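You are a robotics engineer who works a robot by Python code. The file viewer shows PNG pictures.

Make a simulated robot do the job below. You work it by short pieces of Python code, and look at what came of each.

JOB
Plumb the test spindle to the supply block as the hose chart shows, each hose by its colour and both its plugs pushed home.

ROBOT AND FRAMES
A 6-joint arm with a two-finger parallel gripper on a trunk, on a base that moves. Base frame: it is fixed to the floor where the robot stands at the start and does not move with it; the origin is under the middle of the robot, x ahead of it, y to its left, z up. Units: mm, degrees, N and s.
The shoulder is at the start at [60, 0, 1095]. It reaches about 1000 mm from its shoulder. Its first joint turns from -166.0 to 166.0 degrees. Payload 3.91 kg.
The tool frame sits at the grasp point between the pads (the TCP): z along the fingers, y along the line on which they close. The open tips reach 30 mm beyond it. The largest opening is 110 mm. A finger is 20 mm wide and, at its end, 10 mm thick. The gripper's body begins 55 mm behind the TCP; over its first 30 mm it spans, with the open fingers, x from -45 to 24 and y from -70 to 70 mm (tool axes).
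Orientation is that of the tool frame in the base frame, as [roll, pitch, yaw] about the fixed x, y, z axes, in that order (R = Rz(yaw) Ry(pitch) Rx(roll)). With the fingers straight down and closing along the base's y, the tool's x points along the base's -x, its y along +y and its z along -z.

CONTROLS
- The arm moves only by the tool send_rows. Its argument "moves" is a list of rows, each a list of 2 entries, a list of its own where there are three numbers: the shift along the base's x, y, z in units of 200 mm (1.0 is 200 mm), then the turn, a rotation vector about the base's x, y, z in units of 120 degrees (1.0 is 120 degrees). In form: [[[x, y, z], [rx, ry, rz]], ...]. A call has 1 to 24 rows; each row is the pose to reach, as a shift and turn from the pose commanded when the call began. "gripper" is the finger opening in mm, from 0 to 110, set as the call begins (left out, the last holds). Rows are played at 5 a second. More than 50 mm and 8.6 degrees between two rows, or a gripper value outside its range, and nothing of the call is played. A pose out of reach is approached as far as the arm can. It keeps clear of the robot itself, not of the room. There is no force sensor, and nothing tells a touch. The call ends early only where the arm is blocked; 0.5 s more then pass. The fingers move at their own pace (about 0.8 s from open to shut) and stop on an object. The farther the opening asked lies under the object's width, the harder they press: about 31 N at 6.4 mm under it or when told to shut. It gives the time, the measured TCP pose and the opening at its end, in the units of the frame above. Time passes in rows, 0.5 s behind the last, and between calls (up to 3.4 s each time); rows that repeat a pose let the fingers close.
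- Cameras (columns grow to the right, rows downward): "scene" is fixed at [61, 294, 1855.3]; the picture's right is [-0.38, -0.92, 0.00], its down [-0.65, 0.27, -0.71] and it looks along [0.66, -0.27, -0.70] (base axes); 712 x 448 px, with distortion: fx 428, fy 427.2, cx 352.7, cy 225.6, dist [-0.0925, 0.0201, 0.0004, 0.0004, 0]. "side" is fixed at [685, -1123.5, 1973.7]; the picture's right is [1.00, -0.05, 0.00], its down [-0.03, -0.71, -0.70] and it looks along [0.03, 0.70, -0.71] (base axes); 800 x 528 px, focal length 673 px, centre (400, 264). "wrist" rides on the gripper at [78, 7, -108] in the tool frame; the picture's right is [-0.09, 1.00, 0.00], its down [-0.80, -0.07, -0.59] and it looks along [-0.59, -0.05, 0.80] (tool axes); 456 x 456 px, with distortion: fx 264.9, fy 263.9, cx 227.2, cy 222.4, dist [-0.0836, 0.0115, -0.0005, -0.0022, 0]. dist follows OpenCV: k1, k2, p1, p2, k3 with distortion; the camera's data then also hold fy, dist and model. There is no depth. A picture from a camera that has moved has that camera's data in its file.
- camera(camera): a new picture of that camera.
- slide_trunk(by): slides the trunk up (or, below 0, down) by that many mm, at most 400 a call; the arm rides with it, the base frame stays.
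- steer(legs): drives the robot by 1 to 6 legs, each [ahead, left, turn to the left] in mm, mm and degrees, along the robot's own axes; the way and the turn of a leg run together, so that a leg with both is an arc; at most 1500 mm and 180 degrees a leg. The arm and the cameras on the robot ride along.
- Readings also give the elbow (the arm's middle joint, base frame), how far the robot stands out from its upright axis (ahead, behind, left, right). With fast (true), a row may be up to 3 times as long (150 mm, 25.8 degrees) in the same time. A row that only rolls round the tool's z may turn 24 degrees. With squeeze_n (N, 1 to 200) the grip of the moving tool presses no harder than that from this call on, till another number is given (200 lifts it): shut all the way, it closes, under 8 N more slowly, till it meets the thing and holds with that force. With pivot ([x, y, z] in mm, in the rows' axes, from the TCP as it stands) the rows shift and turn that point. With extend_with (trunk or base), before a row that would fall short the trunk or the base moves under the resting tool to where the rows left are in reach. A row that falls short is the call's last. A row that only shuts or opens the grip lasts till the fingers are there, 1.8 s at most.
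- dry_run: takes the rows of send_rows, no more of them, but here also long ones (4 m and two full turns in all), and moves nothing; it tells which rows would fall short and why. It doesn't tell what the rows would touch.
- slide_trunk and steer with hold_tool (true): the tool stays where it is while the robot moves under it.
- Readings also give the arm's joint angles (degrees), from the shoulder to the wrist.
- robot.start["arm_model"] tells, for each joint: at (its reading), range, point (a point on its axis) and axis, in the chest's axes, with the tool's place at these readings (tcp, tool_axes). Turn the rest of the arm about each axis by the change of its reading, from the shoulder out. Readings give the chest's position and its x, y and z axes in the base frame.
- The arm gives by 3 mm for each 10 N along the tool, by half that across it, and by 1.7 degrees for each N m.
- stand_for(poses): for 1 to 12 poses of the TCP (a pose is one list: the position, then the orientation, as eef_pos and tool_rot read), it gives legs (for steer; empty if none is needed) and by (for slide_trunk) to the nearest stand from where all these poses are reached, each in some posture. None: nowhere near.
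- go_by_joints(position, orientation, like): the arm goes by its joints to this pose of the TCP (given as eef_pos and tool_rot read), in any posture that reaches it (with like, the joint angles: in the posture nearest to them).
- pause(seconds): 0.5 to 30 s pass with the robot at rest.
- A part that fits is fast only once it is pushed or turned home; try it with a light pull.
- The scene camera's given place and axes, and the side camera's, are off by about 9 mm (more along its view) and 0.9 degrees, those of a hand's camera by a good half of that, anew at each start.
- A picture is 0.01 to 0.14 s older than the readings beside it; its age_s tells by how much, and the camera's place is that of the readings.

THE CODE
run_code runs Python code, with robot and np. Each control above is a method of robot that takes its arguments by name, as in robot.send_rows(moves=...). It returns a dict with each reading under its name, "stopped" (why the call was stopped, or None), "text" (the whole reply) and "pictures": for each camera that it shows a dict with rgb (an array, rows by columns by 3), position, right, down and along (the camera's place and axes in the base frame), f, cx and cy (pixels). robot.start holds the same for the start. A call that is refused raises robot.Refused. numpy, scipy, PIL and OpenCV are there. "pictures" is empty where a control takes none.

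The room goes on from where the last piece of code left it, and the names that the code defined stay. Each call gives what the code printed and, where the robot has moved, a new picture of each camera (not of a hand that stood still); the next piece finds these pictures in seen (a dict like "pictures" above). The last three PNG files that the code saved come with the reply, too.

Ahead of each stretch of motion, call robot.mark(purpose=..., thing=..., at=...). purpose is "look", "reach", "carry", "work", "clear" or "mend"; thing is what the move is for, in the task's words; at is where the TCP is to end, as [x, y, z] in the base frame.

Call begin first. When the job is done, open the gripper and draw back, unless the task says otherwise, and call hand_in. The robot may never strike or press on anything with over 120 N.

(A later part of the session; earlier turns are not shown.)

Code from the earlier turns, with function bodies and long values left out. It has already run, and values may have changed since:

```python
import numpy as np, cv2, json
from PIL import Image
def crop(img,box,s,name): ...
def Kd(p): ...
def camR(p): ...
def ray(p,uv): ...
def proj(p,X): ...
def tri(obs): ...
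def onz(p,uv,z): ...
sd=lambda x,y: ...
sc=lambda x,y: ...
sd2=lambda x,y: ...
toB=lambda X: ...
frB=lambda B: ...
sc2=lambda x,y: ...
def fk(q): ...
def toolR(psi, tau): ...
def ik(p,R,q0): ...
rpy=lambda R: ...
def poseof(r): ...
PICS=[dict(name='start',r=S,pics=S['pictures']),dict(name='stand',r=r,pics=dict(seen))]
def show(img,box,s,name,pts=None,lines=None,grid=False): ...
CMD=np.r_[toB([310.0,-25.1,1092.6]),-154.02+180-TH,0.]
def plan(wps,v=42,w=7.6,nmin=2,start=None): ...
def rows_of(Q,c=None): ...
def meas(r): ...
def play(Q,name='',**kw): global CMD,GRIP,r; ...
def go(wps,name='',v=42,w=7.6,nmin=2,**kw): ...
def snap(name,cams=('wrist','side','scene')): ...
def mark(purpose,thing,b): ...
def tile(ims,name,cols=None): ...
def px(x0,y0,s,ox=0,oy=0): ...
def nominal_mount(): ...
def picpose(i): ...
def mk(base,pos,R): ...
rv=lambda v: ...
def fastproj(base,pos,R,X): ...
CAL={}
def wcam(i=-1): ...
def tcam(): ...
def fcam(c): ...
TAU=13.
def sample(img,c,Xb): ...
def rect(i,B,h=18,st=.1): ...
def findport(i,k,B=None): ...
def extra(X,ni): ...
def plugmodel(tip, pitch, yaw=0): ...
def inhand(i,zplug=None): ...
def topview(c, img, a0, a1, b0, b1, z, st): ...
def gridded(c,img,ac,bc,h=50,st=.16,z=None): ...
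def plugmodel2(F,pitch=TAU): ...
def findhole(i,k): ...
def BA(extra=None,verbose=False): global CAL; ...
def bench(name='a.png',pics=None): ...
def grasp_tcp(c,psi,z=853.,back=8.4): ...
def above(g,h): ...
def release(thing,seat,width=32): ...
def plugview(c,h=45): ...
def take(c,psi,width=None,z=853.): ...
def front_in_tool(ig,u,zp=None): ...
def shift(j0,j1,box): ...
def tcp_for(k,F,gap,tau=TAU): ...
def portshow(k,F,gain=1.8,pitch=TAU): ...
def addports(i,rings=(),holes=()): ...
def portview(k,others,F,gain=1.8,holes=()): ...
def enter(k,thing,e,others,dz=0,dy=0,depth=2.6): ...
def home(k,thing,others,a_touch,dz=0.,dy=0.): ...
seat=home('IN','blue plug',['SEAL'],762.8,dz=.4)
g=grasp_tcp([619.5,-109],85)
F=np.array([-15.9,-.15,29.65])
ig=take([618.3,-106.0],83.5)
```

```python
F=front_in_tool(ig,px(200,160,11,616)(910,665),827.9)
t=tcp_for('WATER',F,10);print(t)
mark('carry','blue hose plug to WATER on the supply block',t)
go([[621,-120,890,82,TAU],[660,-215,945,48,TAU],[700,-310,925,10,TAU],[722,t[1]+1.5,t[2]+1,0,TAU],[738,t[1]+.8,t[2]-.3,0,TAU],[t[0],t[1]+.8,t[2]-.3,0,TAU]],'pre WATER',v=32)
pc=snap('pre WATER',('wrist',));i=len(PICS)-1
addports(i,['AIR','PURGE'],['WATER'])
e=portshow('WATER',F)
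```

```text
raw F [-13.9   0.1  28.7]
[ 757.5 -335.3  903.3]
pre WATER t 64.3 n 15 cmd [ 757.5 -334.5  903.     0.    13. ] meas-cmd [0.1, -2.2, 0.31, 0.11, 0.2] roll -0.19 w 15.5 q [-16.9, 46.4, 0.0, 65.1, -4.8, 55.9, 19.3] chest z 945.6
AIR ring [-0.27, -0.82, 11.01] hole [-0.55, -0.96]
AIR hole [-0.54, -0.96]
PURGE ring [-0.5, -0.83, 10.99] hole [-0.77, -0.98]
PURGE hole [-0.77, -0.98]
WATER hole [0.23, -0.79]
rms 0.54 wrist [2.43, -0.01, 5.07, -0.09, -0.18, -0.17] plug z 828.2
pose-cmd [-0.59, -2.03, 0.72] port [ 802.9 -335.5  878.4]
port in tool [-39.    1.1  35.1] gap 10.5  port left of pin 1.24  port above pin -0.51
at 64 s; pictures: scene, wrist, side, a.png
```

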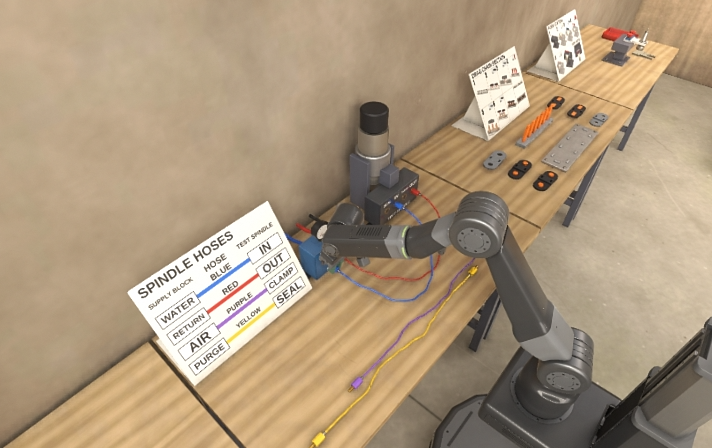

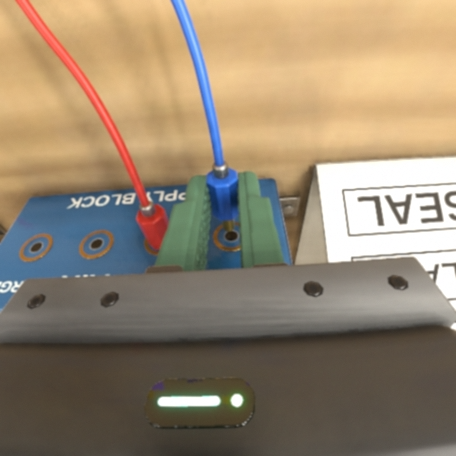

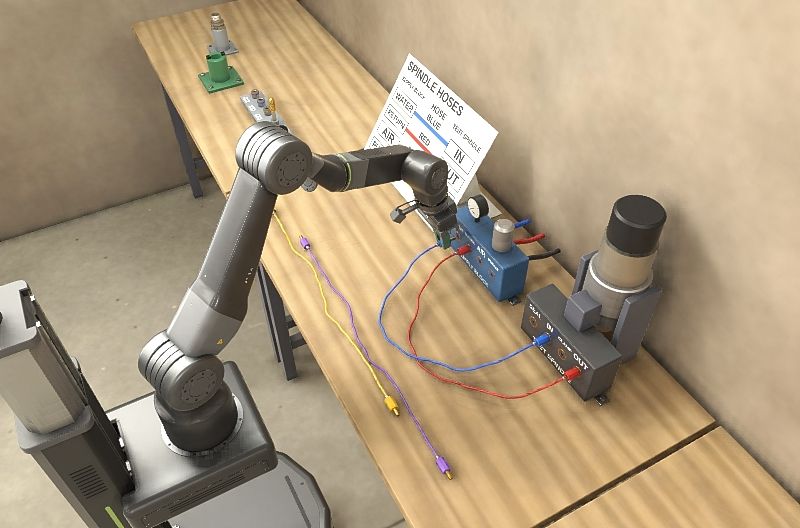

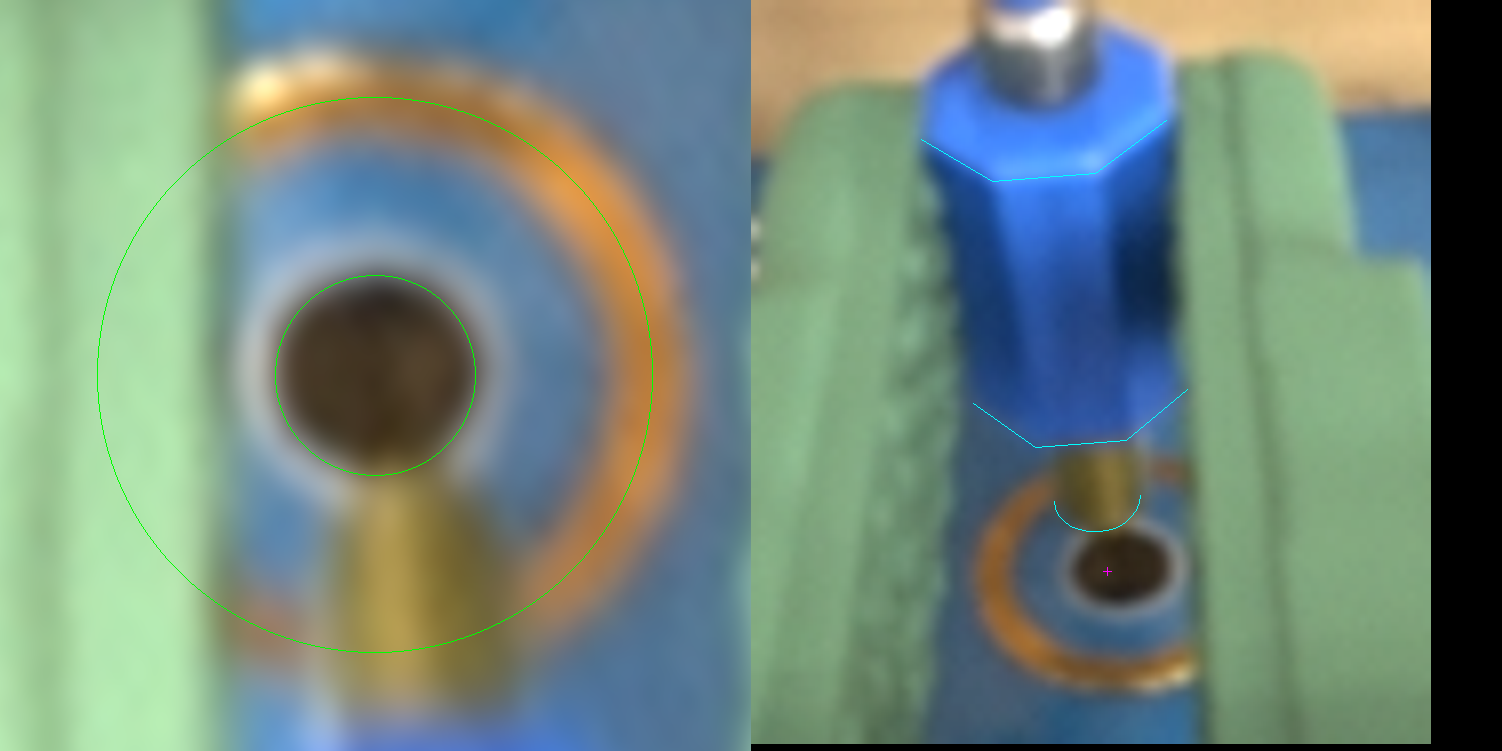

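```python
a_touch=CMD[0]+e[0]
e=enter('WATER','blue plug',e,['AIR','PURGE'],dz=.25,dy=-.3)
```

```text
enter WATER t 65.2 n 4 cmd [ 770.6 -333.6  902.7    0.    13. ] meas-cmd [-5.06, -1.32, -0.03, 0.12, -0.6] roll -0.20 w 15.5 q [-16.7, 48.0, 0.0, 62.3, -4.4, 58.0, 18.8] chest z 945.3
AIR ring [-0.7, -0.26, 11.06] hole [-0.91, -0.47]
AIR hole [-0.91, -0.47]
PURGE ring [-0.86, -0.31, 11.01] hole [-1.15, -0.55]
PURGE hole [-1.15, -0.55]
rms 0.53 wrist [2.43, -0.03, 5.09, -0.09, -0.18, -0.17] plug z 828.2
pose-cmd [-5.17, -1.55, 0.54] port [ 802.9 -335.5  878.4]
port in tool [-31.2  -0.4  32.3] gap 2.4  port left of pin -0.20  port above pin 0.35
at 65 s; pictures: scene, wrist, side, a.png
```

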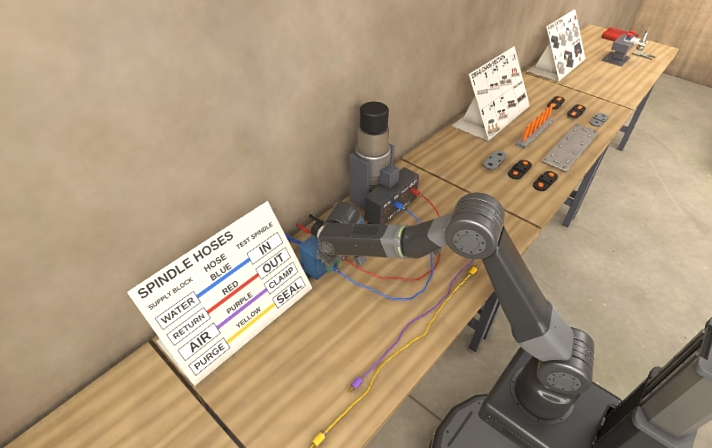

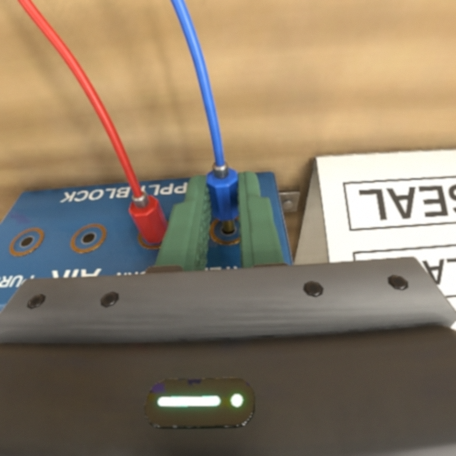

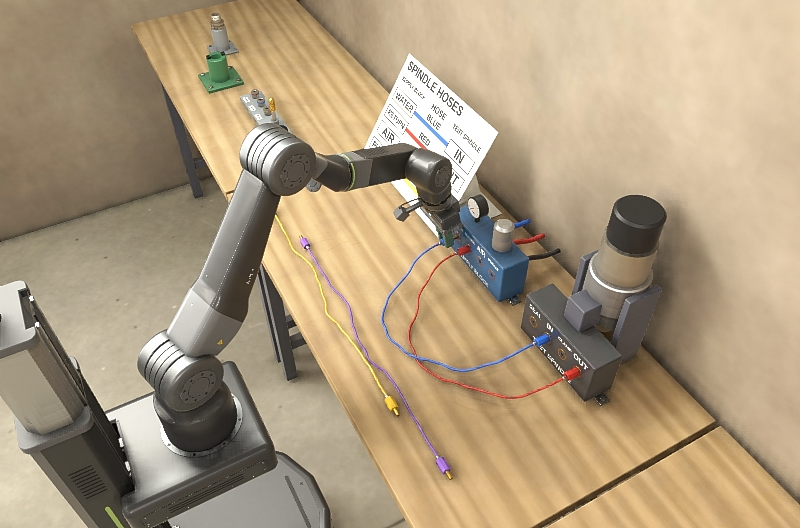

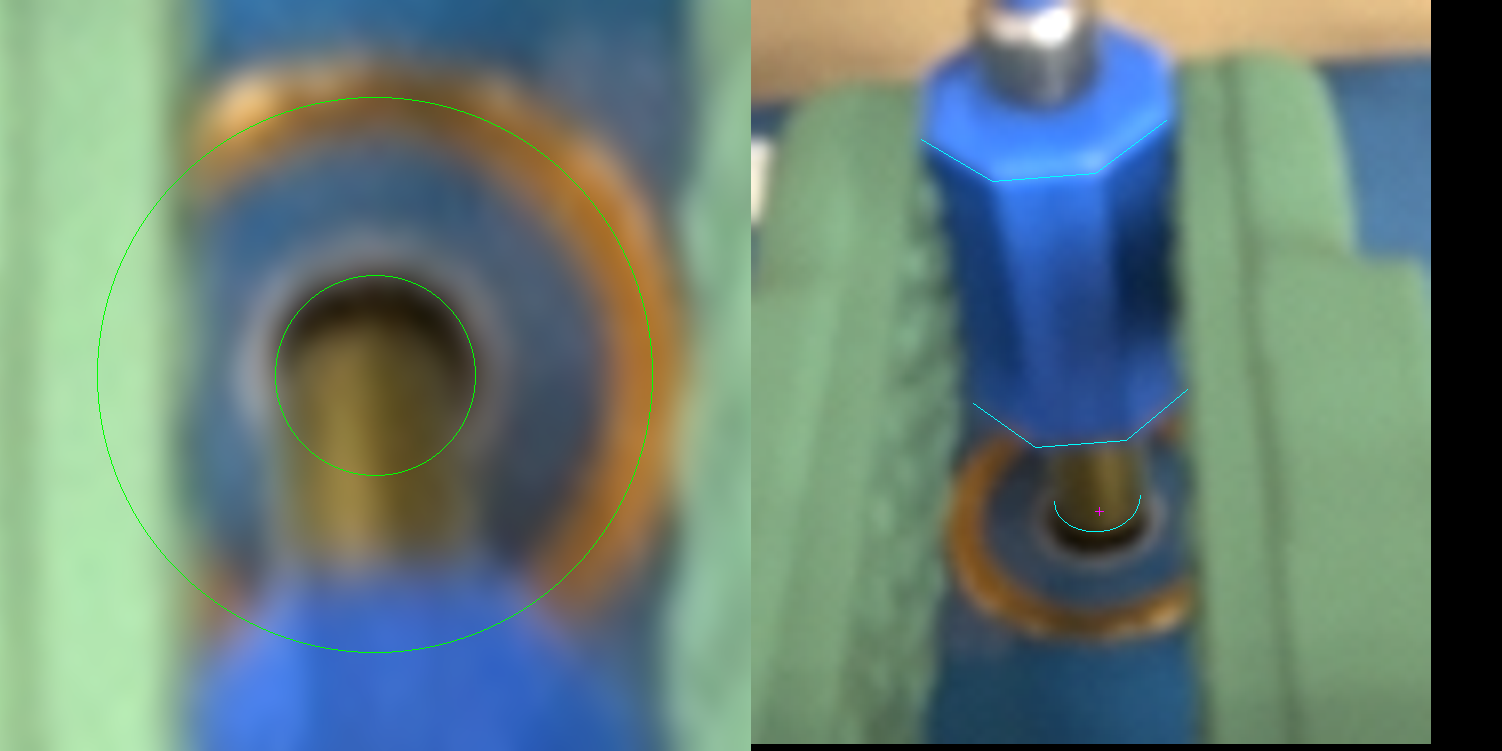

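```python
def retry(k,thing,others,a_touch,dy,dz):
    bb,zz=CMD[1]+dy,CMD[2]+dz
    mark('mend','line the %s up with %s'%(thing,k),[a_touch+3,bb,zz])
    play([[a_touch+.5,bb-dy*.3,zz-dz*.3,0,TAU],[a_touch-.6,bb,zz,0,TAU],[a_touch+1.5,bb,zz,0,TAU],[a_touch+3.5,bb,zz,0,TAU]],'again')
    return portview(k,others,F)
a_touch=765.9
e=retry('WATER','blue plug',['AIR','PURGE'],a_touch,-.15,1.7)
```

```text
again t 66.3 n 4 cmd [ 769.4 -333.7  904.4    0.    13. ] meas-cmd [-0.62, -2.37, -0.23, 0.04, 0.2] roll -0.10 w 15.5 q [-16.8, 47.8, 0.0, 62.4, -4.8, 57.4, 19.1] chest z 944.6
AIR ring [0.34, -0.34, 11.04] hole [0.13, -0.57]
AIR hole [0.13, -0.57]
PURGE ring [0.21, -0.32, 11.04] hole [-0.09, -0.51]
PURGE hole [-0.09, -0.51]
rms 0.53 wrist [2.45, -0.07, 5.07, -0.1, -0.19, -0.17] plug z 828.2
pose-cmd [-0.44, -1.89, 0.08] port [ 802.9 -335.5  878.4]
port in tool [-27.1   0.2  33.1] gap -1.5  port left of pin 0.36  port above pin -1.30
at 66 s; pictures: scene, wrist, side, a.png
```

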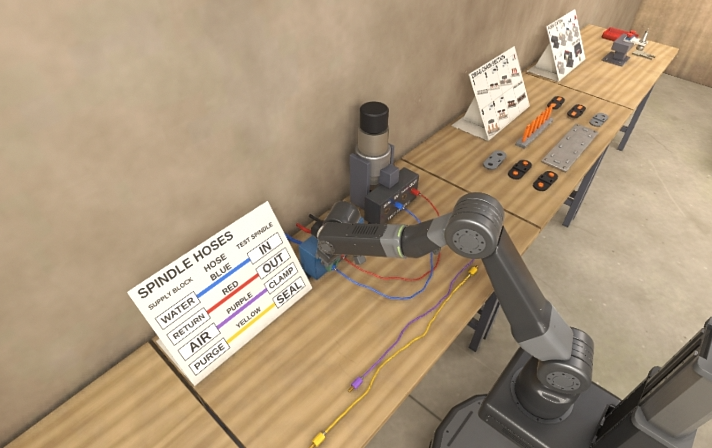

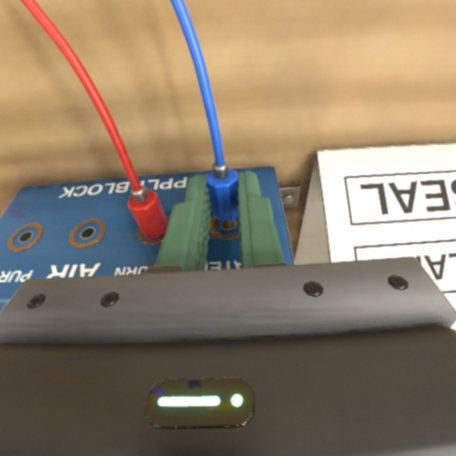

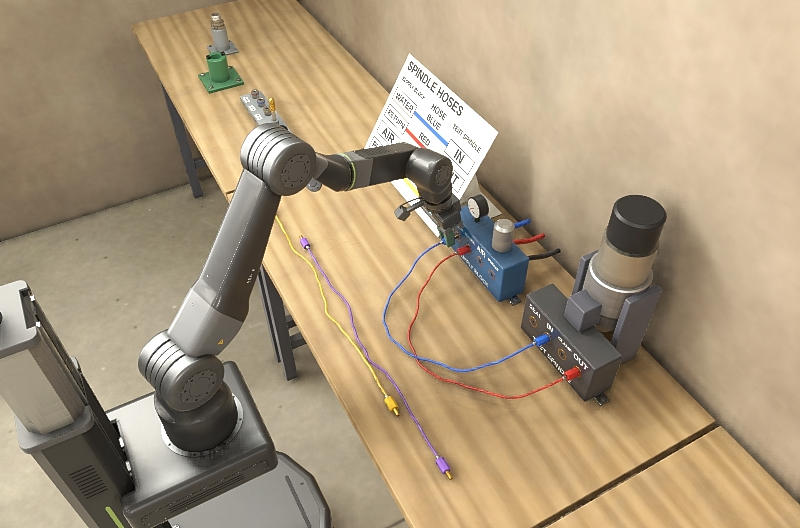

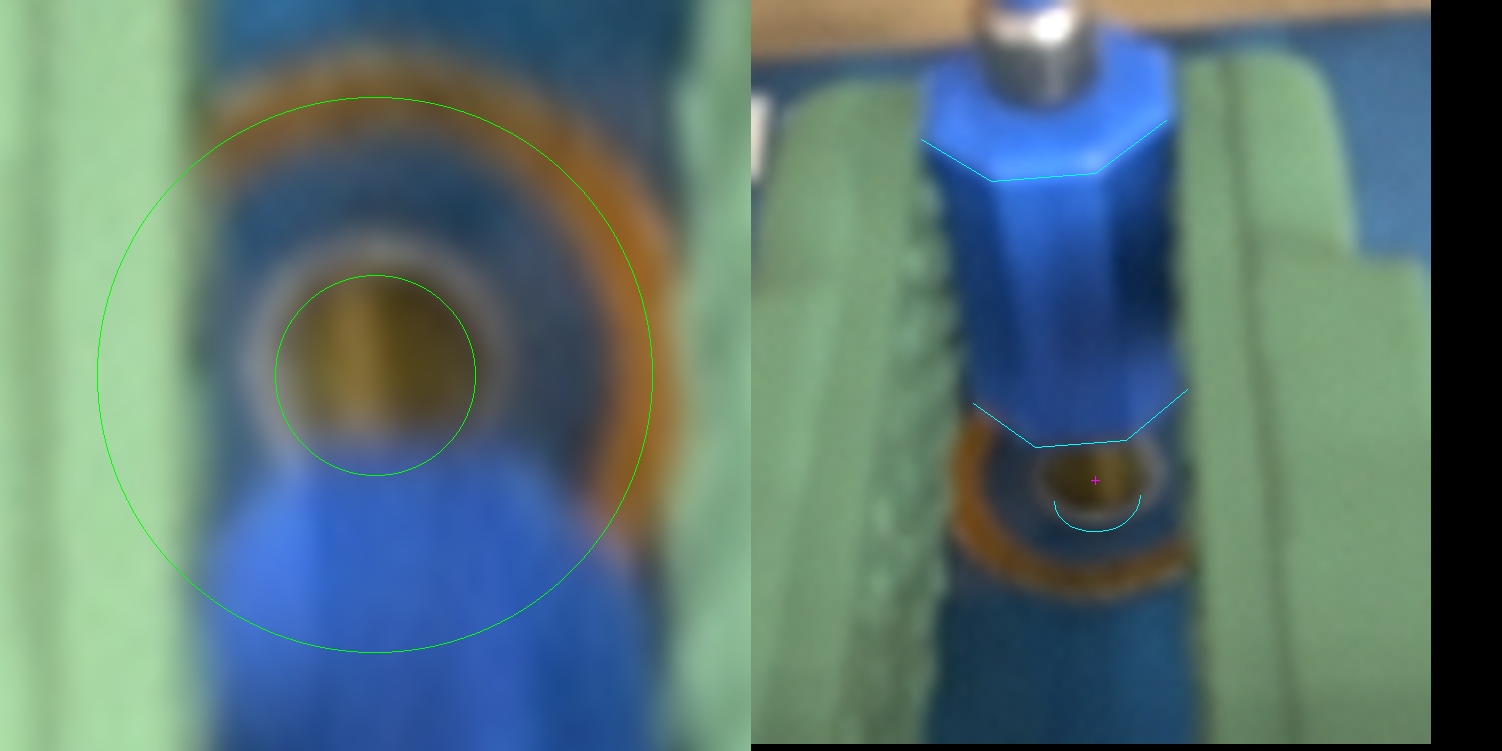

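```python
mark('work','push the blue plug home in WATER',[781,CMD[1],CMD[2]])
seat=home('WATER','blue plug',['AIR','PURGE'],765.5);print(seat)
pc=bench('c.png')
```

```text
home t 67.8 n 5 cmd [ 787.  -333.7  904.4    0.    13.2] meas-cmd [-4.94, -1.98, 0.37, -0.18, -1.0] roll -0.20 w 15.5 q [-16.3, 49.9, 0.0, 58.3, -4.3, 60.3, 18.4] chest z 945.6
AIR ring [0.5, -0.25, 11.04] hole [0.24, -0.5]
AIR hole [0.24, -0.5]
PURGE ring [0.49, -0.38, 11.2] hole [-0.05, -0.46]
PURGE hole [-0.06, -0.46]
  dropped PURGE
rms 0.53 wrist [2.47, -0.09, 5.06, -0.1, -0.19, -0.17] plug z 828.3
pose-cmd [-4.91, -2.1, 0.26] port [ 802.8 -335.5  878.5]
port in tool [-14.7   0.4  30. ] gap -14.3  port left of pin 0.63  port above pin -0.88
pull t 68.5 n 2 cmd [ 779.1 -333.7  904.4    0.    13. ] meas-cmd [2.52, -1.98, -0.03, -0.24, 0.2] roll 0.00 w 15.5 q [-16.4, 49.2, 0.0, 59.7, -4.5, 58.5, 18.9] chest z 945.0
AIR ring [0.49, 0.28, 11.1] hole [0.2, 0.04]
AIR hole [0.2, 0.04]
PURGE ring [0.8, 0.16, 11.21] hole [0.24, 0.05]
PURGE hole [0.24, 0.05]
  dropped PURGE
rms 0.52 wrist [2.46, -0.07, 5.08, -0.1, -0.19, -0.17] plug z 828.3
pose-cmd [1.84, -1.56, 0.29] port [ 802.8 -335.5  878.5]
port in tool [-15.3  -0.2  30.5] gap -13.5  port left of pin 0.05  port above pin -1.45
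782.092175734352
at 69 s; pictures: scene, wrist, side, b.png, a.png, c.png
```

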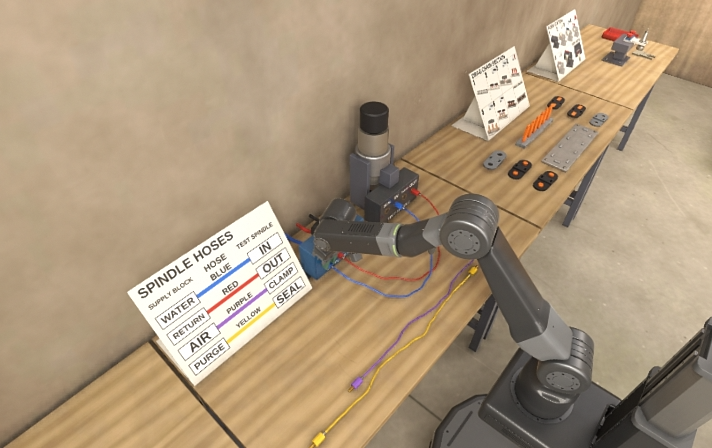

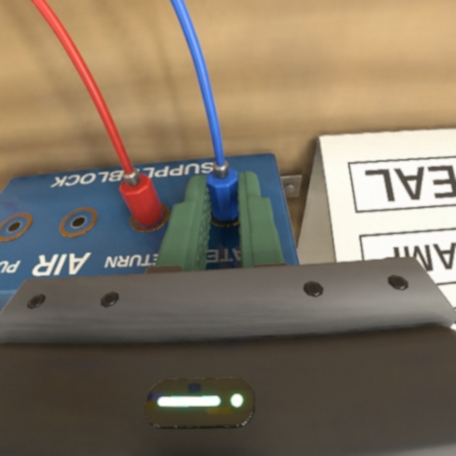

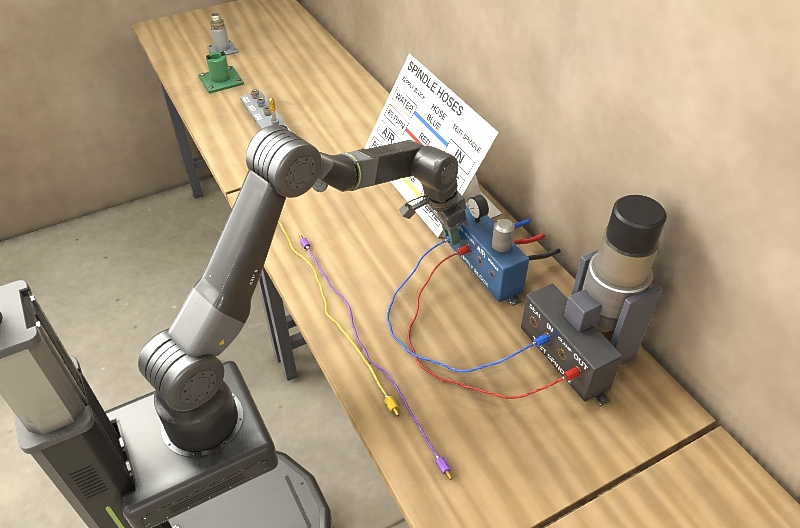

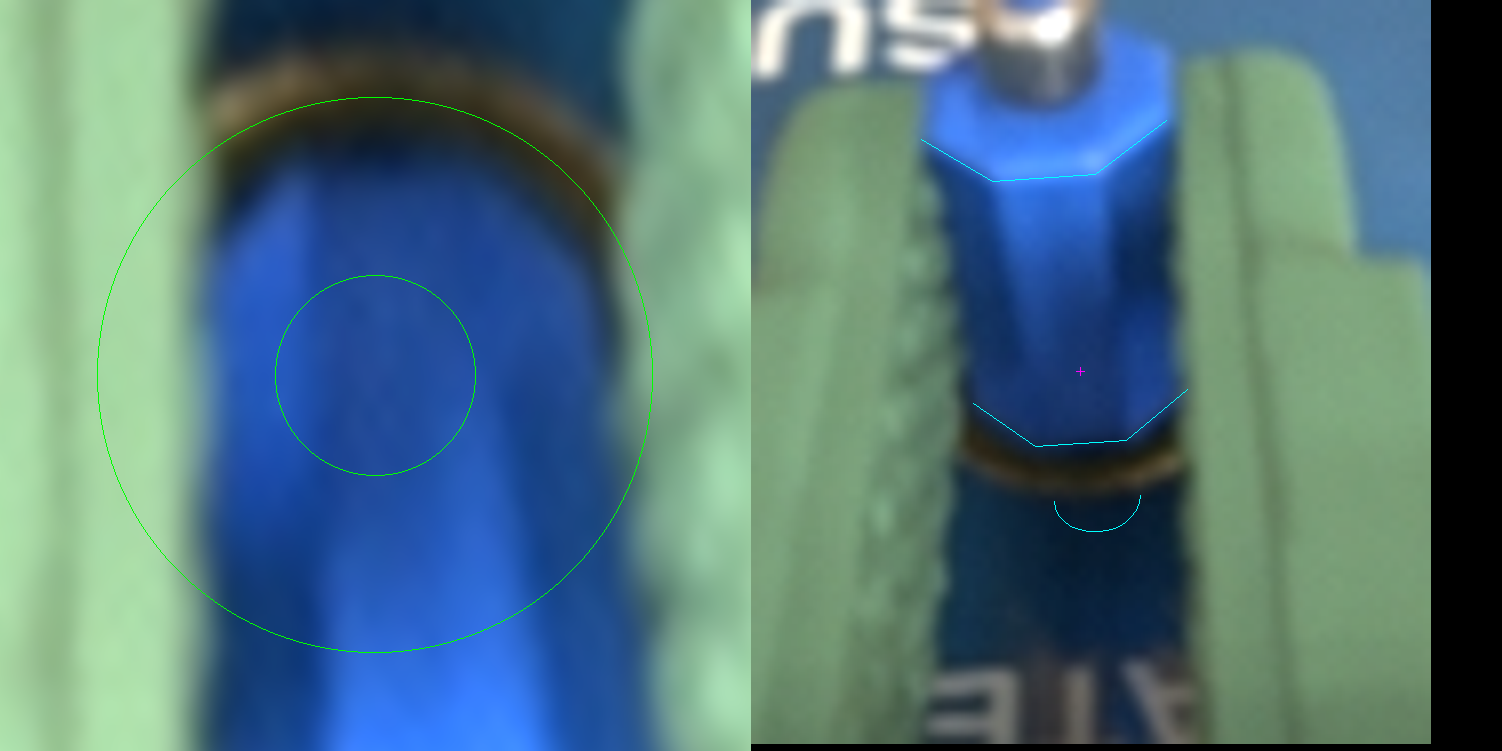

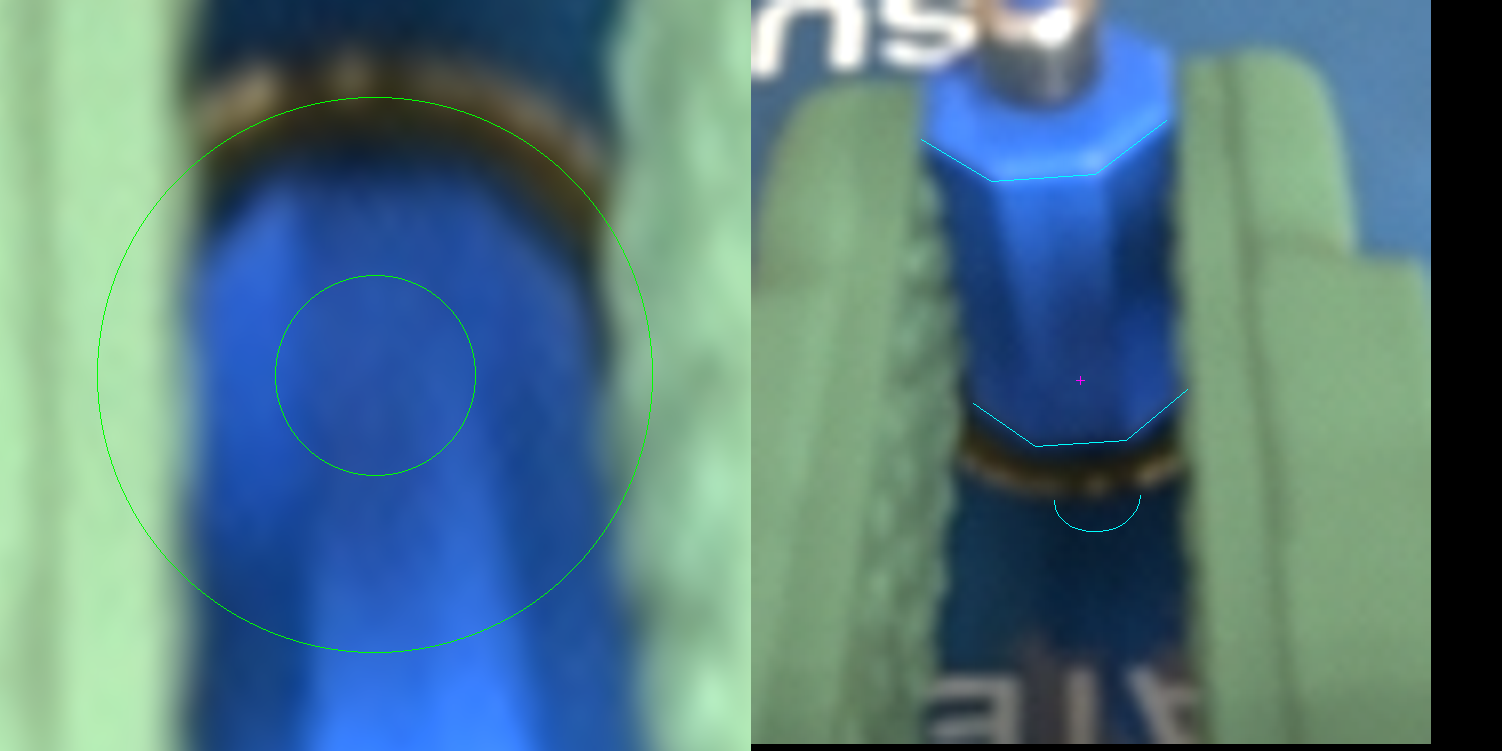

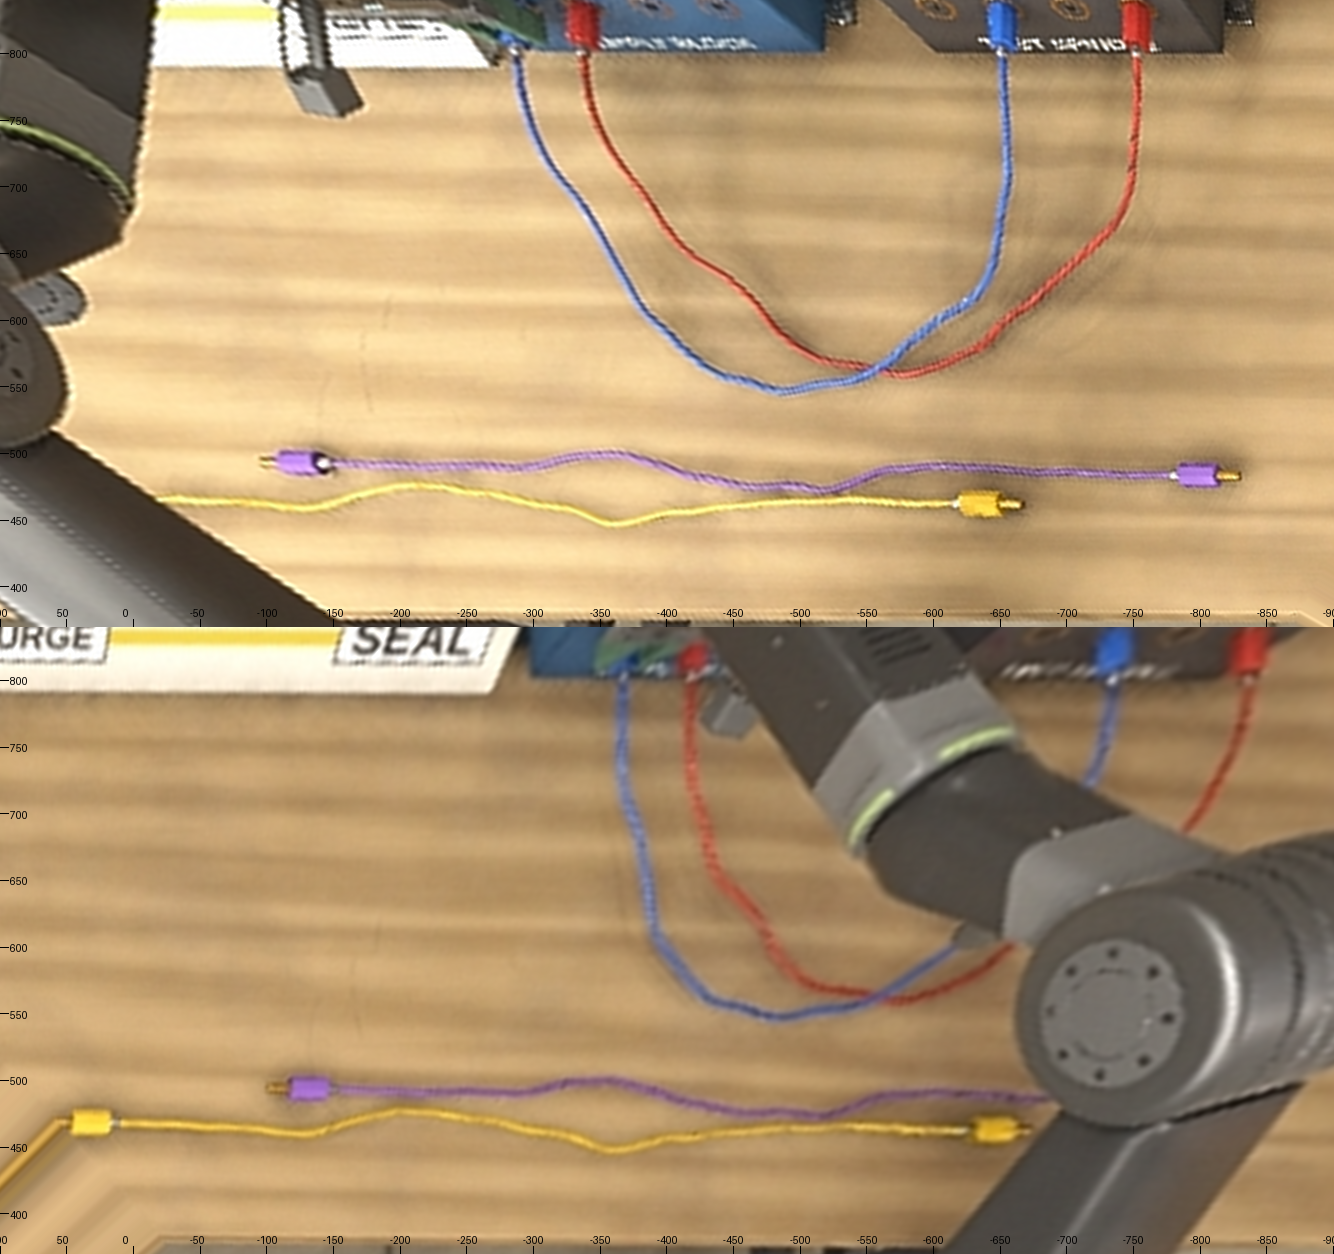

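```python
g=grasp_tcp([492.8,-127],89)
release('blue plug in WATER',781.6)
mark('reach','purple hose, its plug for the supply block',g)
go([[772,-333,942,0,TAU],[640,-245,962,42,TAU],[505,-148,918,84,TAU],above(g,26)],'pre purL')
pc=plugview([492.8,-127])
```

```text
release t 69.2 n 1 cmd [ 781.  -333.7  904.6    0.    13. ] meas-cmd [-0.34, -1.64, 0.67, -0.26, 0.3] roll -0.10 w 32.3 q [-16.5, 49.1, 0.0, 59.6, -4.6, 58.7, 18.9] chest z 945.0
pre purL t 72.6 n 15 cmd [ 492.6 -138.5  879.    89.    13. ] meas-cmd [0.36, -1.71, 0.5, -0.26, -0.4] roll -0.10 w 32.3 q [-43.4, 32.5, 0.0, 91.9, 12.2, 47.2, -52.7] chest z 944.9
at 73 s; pictures: scene, wrist, side, a.png
```

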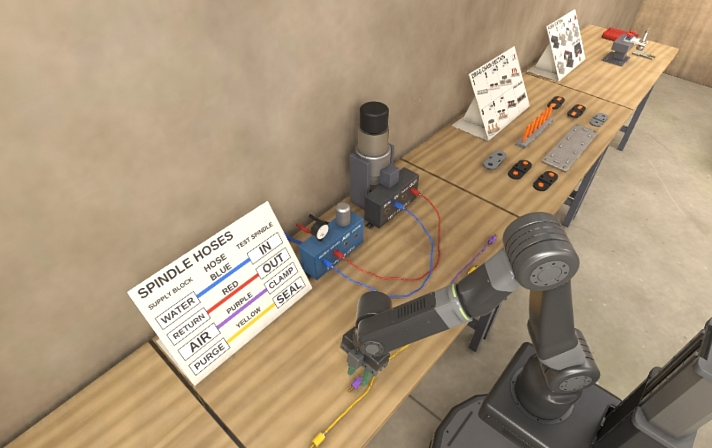

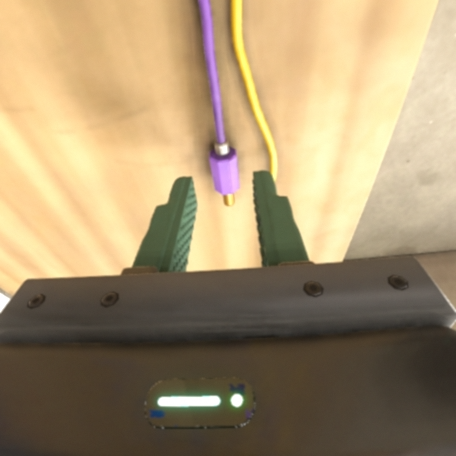

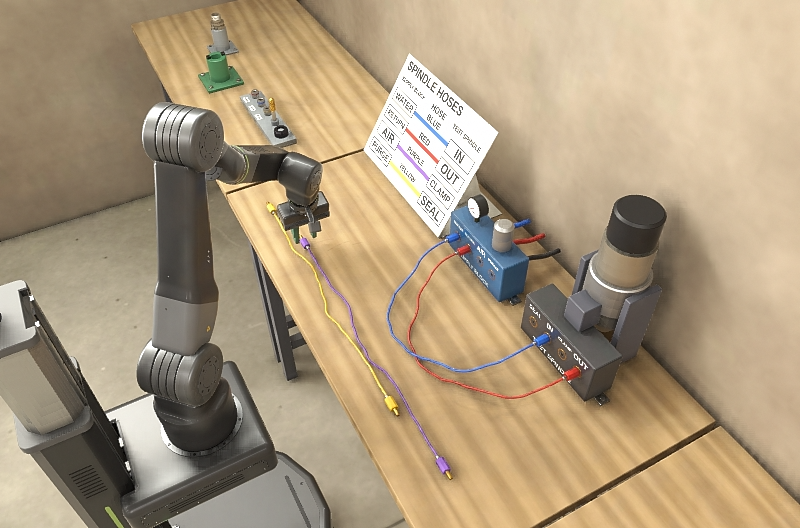

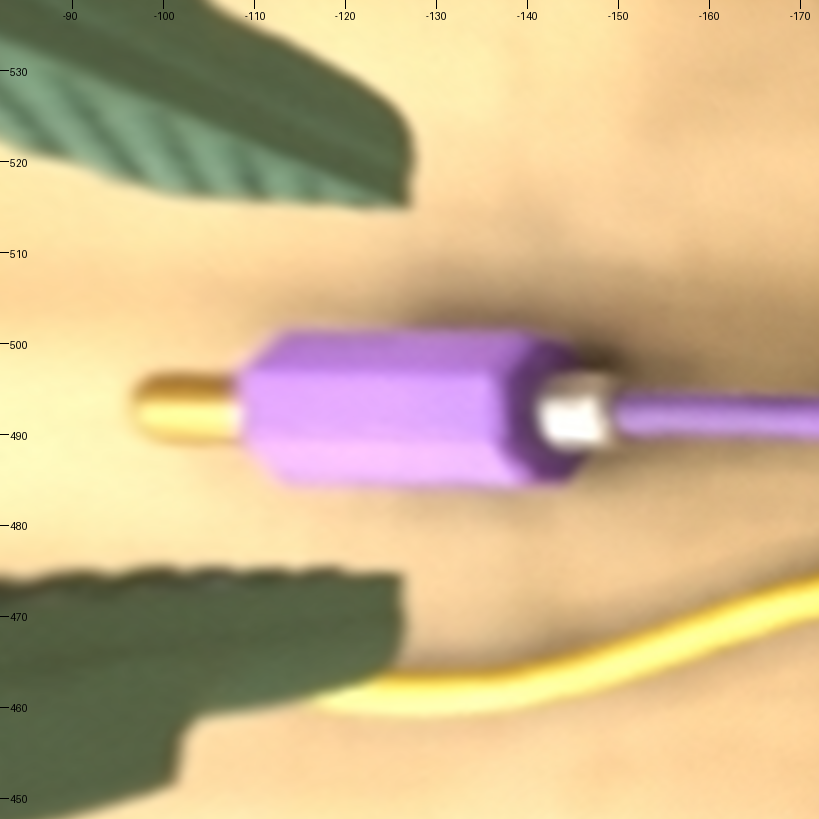

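```python
F=np.array([-15.1,-.15,30.4])
ig=take([492.9,-128.2],89.5,28)
```

```text
bias [ 0.2 -1.1  0.7]
down t 73.8 n 3 cmd [ 492.7 -135.8  853.    89.5   13. ] meas-cmd [-0.56, -0.78, 1.4, -0.33, 0.1] roll 0.49 w 28.4 q [-43.4, 35.2, 0.0, 92.3, 13.7, 44.3, -54.6] chest z 944.8
shut t 74.6 n 1 cmd [ 492.7 -135.8  853.    89.5   13. ] meas-cmd [0.27, -2.06, 3.0, -0.36, 0.3] roll -0.10 w 15.5 q [-43.3, 35.0, 0.0, 92.6, 13.8, 43.8, -54.9] chest z 944.9
[-0.6 -0.5  1.3]
[-0.  -2.   1.6]
at 75 s; pictures: scene, wrist, side, a.png
```

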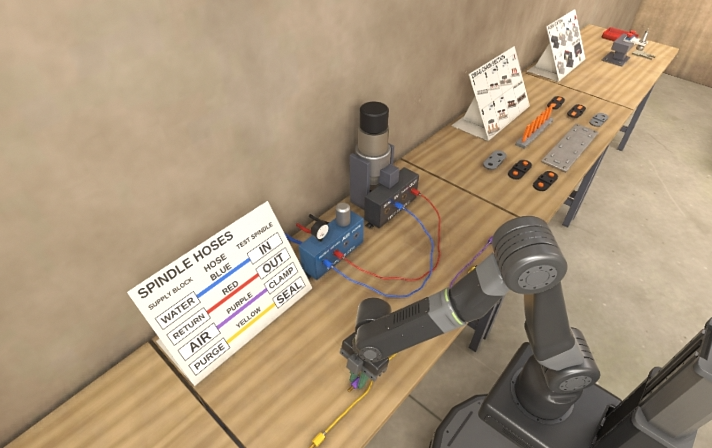

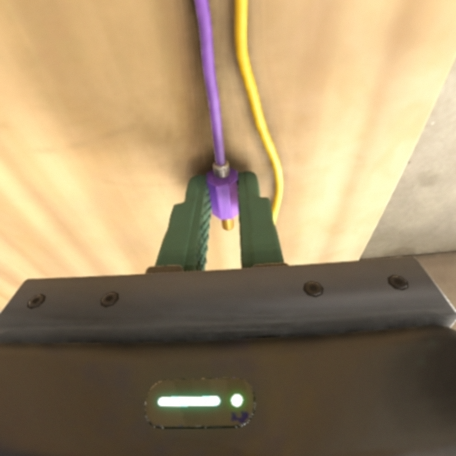

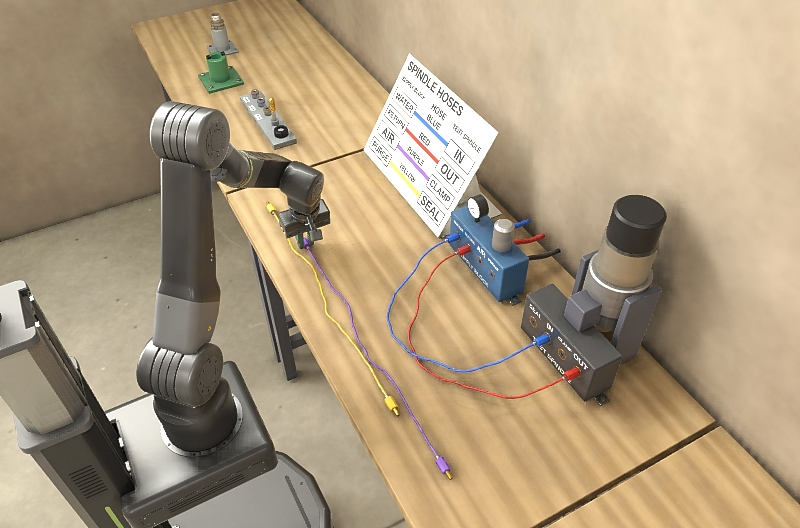

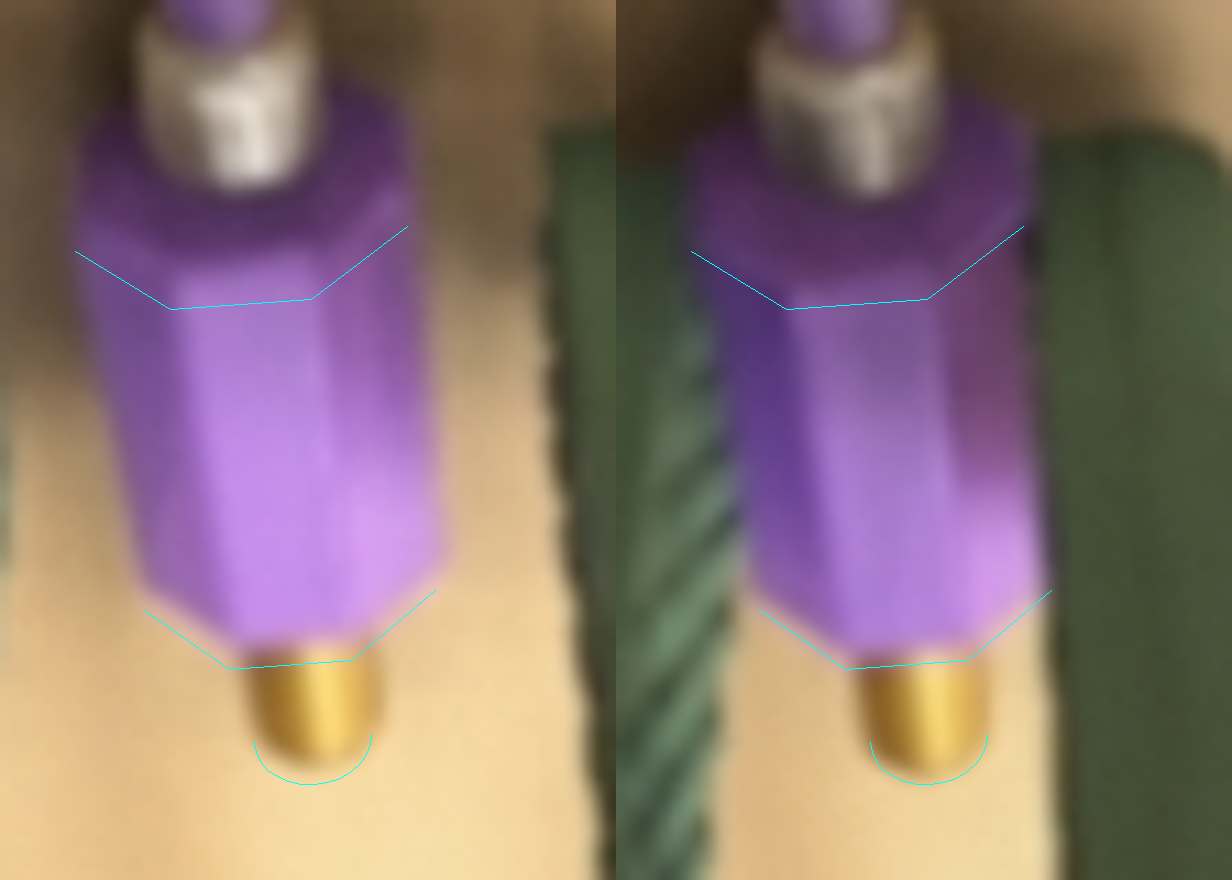

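```python
F=front_in_tool(ig,px(200,160,11,616)(910,651),827.0)
t=tcp_for('AIR',F,12)+[0,0,.6];print(t)
mark('carry','purple hose plug to AIR on the supply block',t)
go([[497,-142,895,88,TAU],[575,-230,985,55,TAU],[675,-380,975,14,TAU],[718,t[1]+2.5,t[2]+8,0,TAU],[738,t[1]+1,t[2],0,TAU],[t[0],t[1]+1,t[2],0,TAU]],'pre AIR',v=36)
pc=snap('pre AIR',('wrist',));i=len(PICS)-1
addports(i,[],['AIR'])
e=portshow('AIR',F)
```

```text
raw F [-15.2  -0.   31.8]
[ 753.5 -431.4  906.7]
pre AIR t 78.5 n 17 cmd [ 753.5 -430.4  906.7    0.    13. ] meas-cmd [-0.19, 0.19, 0.03, -0.16, -0.4] roll -0.10 w 15.5 q [-8.1, 44.6, 0.0, 67.4, -2.3, 55.4, 9.6] chest z 944.7
AIR hole [0.08, 0.1]
rms 0.52 wrist [2.46, -0.05, 5.06, -0.1, -0.19, -0.17] plug z 828.3
pose-cmd [-0.16, -0.62, 0.44] port [ 802.8 -431.5  878.5]
port in tool [-41.9  -0.4  38.8] gap 12.3  port left of pin -0.24  port above pin -0.84
at 79 s; pictures: scene, wrist, side, a.png
```

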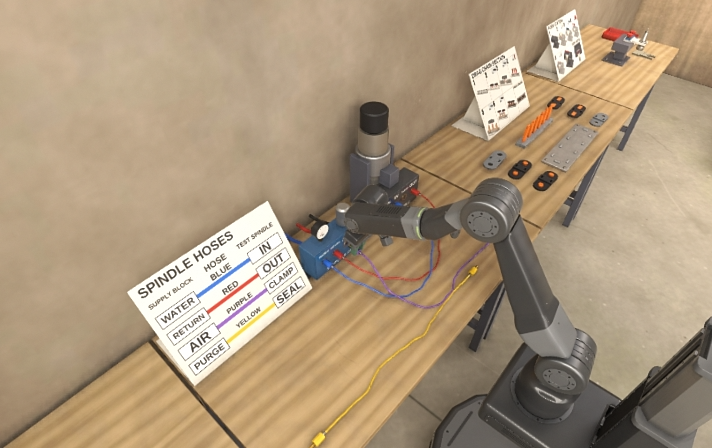

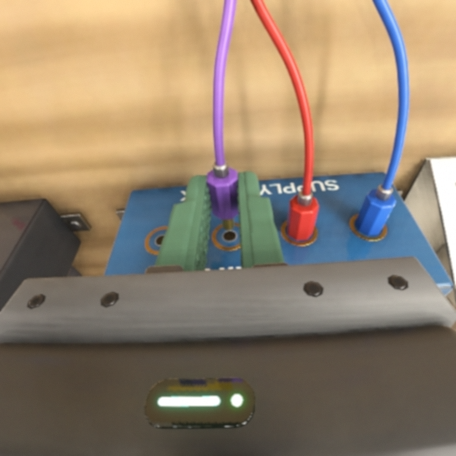

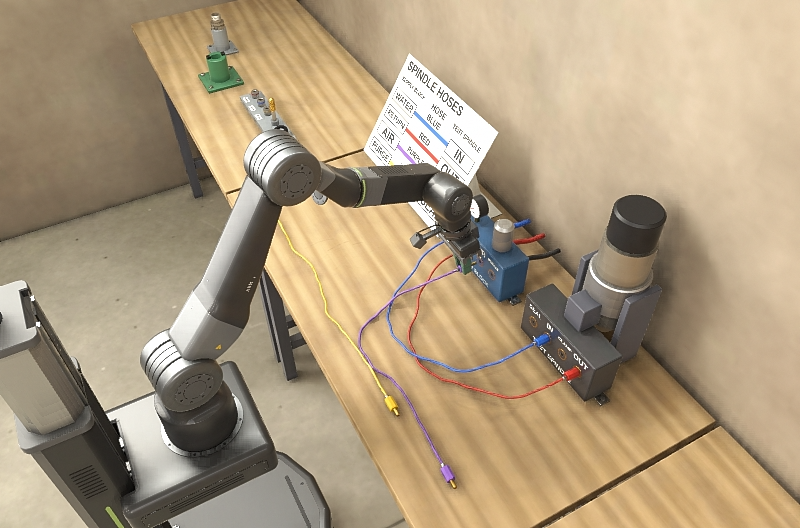

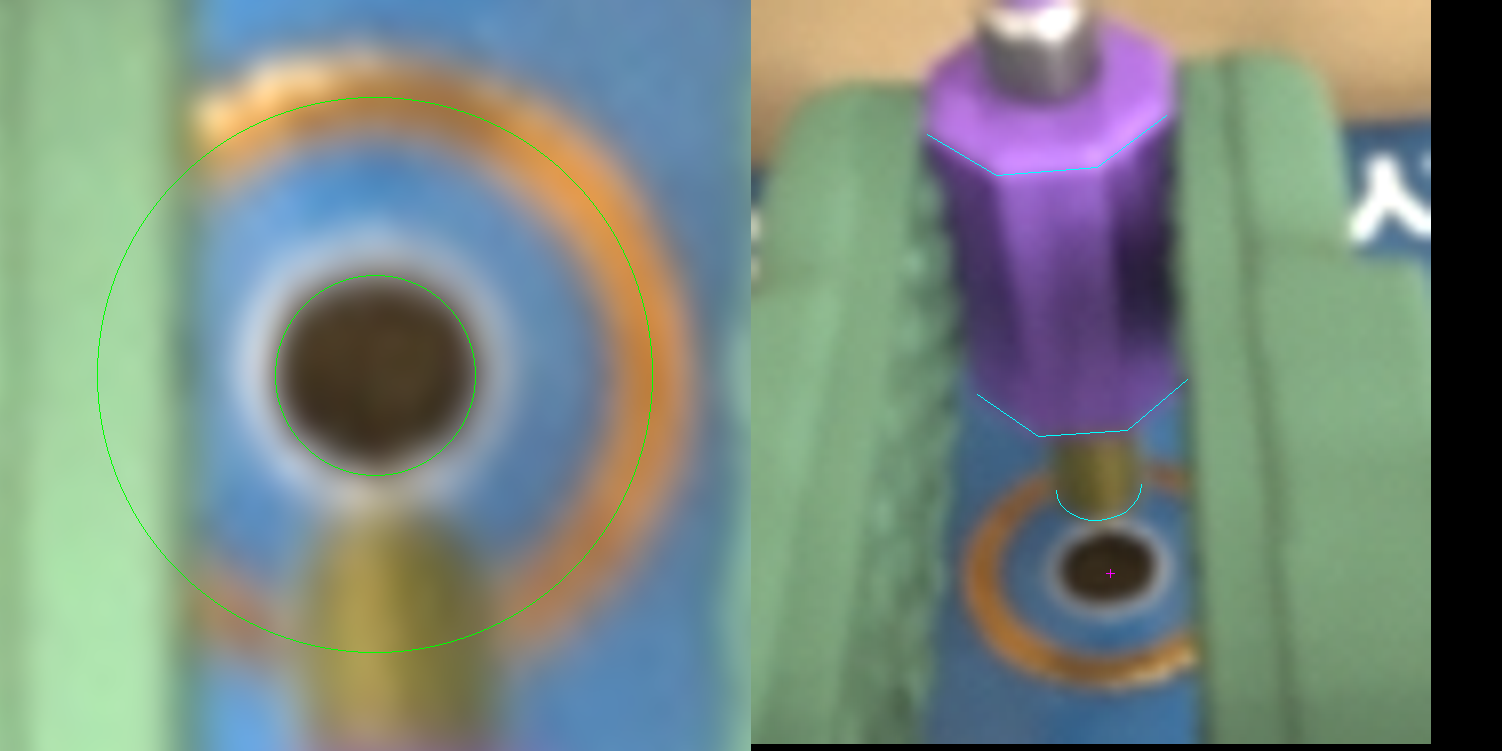

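```python
def enter2(k,thing,e,others,dy=0,dz=0):
    a0=CMD[0]+e[0];bb,zz=CMD[1]+e[1]+dy,CMD[2]+e[2]+dz
    mark('work','push the %s home in %s'%(thing,k),[a0+15.5,bb,zz])
    play([[a0-g_,bb,zz+h,0,TAU] for g_,h in((8,3.0),(4.8,3.6),(2.6,1.8),(.7,.2),(-1.2,-1.3),(-3.3,-.6))],'enter '+k)
    return portview(k,others,F),a0,zz
e,a_touch,z0=enter2('AIR','purple plug',e,[],dz=-.1)
```

```text
enter AIR t 80.1 n 6 cmd [ 769.2 -430.6  905.1    0.    13. ] meas-cmd [0.4, -0.46, 1.27, -0.14, -0.4] roll -0.00 w 15.5 q [-7.8, 46.5, 0.0, 63.9, -2.1, 57.0, 9.1] chest z 944.7
rms 0.52 wrist [2.45, -0.04, 5.06, -0.1, -0.19, -0.17] plug z 828.3
Traceback (most recent call last):
  File "code53", line 7, in <module>
    e,a_touch,z0=enter2('AIR','purple plug',e,[],dz=-.1)
                 ~~~~~~^^^^^^^^^^^^^^^^^^^^^^^^^^^^^^^^^
  File "code53", line 6, in enter2
    return portview(k,others,F),a0,zz
           ~~~~~~~~^^^^^^^^^^^^
  File "code42", line 3, in portview
    pc=snap('at '+k,('wrist',));addports(len(PICS)-1,others,holes);return portshow(k,F,gain)
                                                                          ~~~~~~~~^^^^^^^^^^
  File "code40", line 5, in portshow
    i=len(PICS)-1;BA(extra,False);p,R=CAL['Tp'][i];print('pose-cmd',np.round(toB(p)-CMD[:3],2).tolist(),'port',toB(XW[k]))
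                                      ~~~~~~~~~^^^
KeyError: 47
at 80 s; pictures: scene, wrist, side
```

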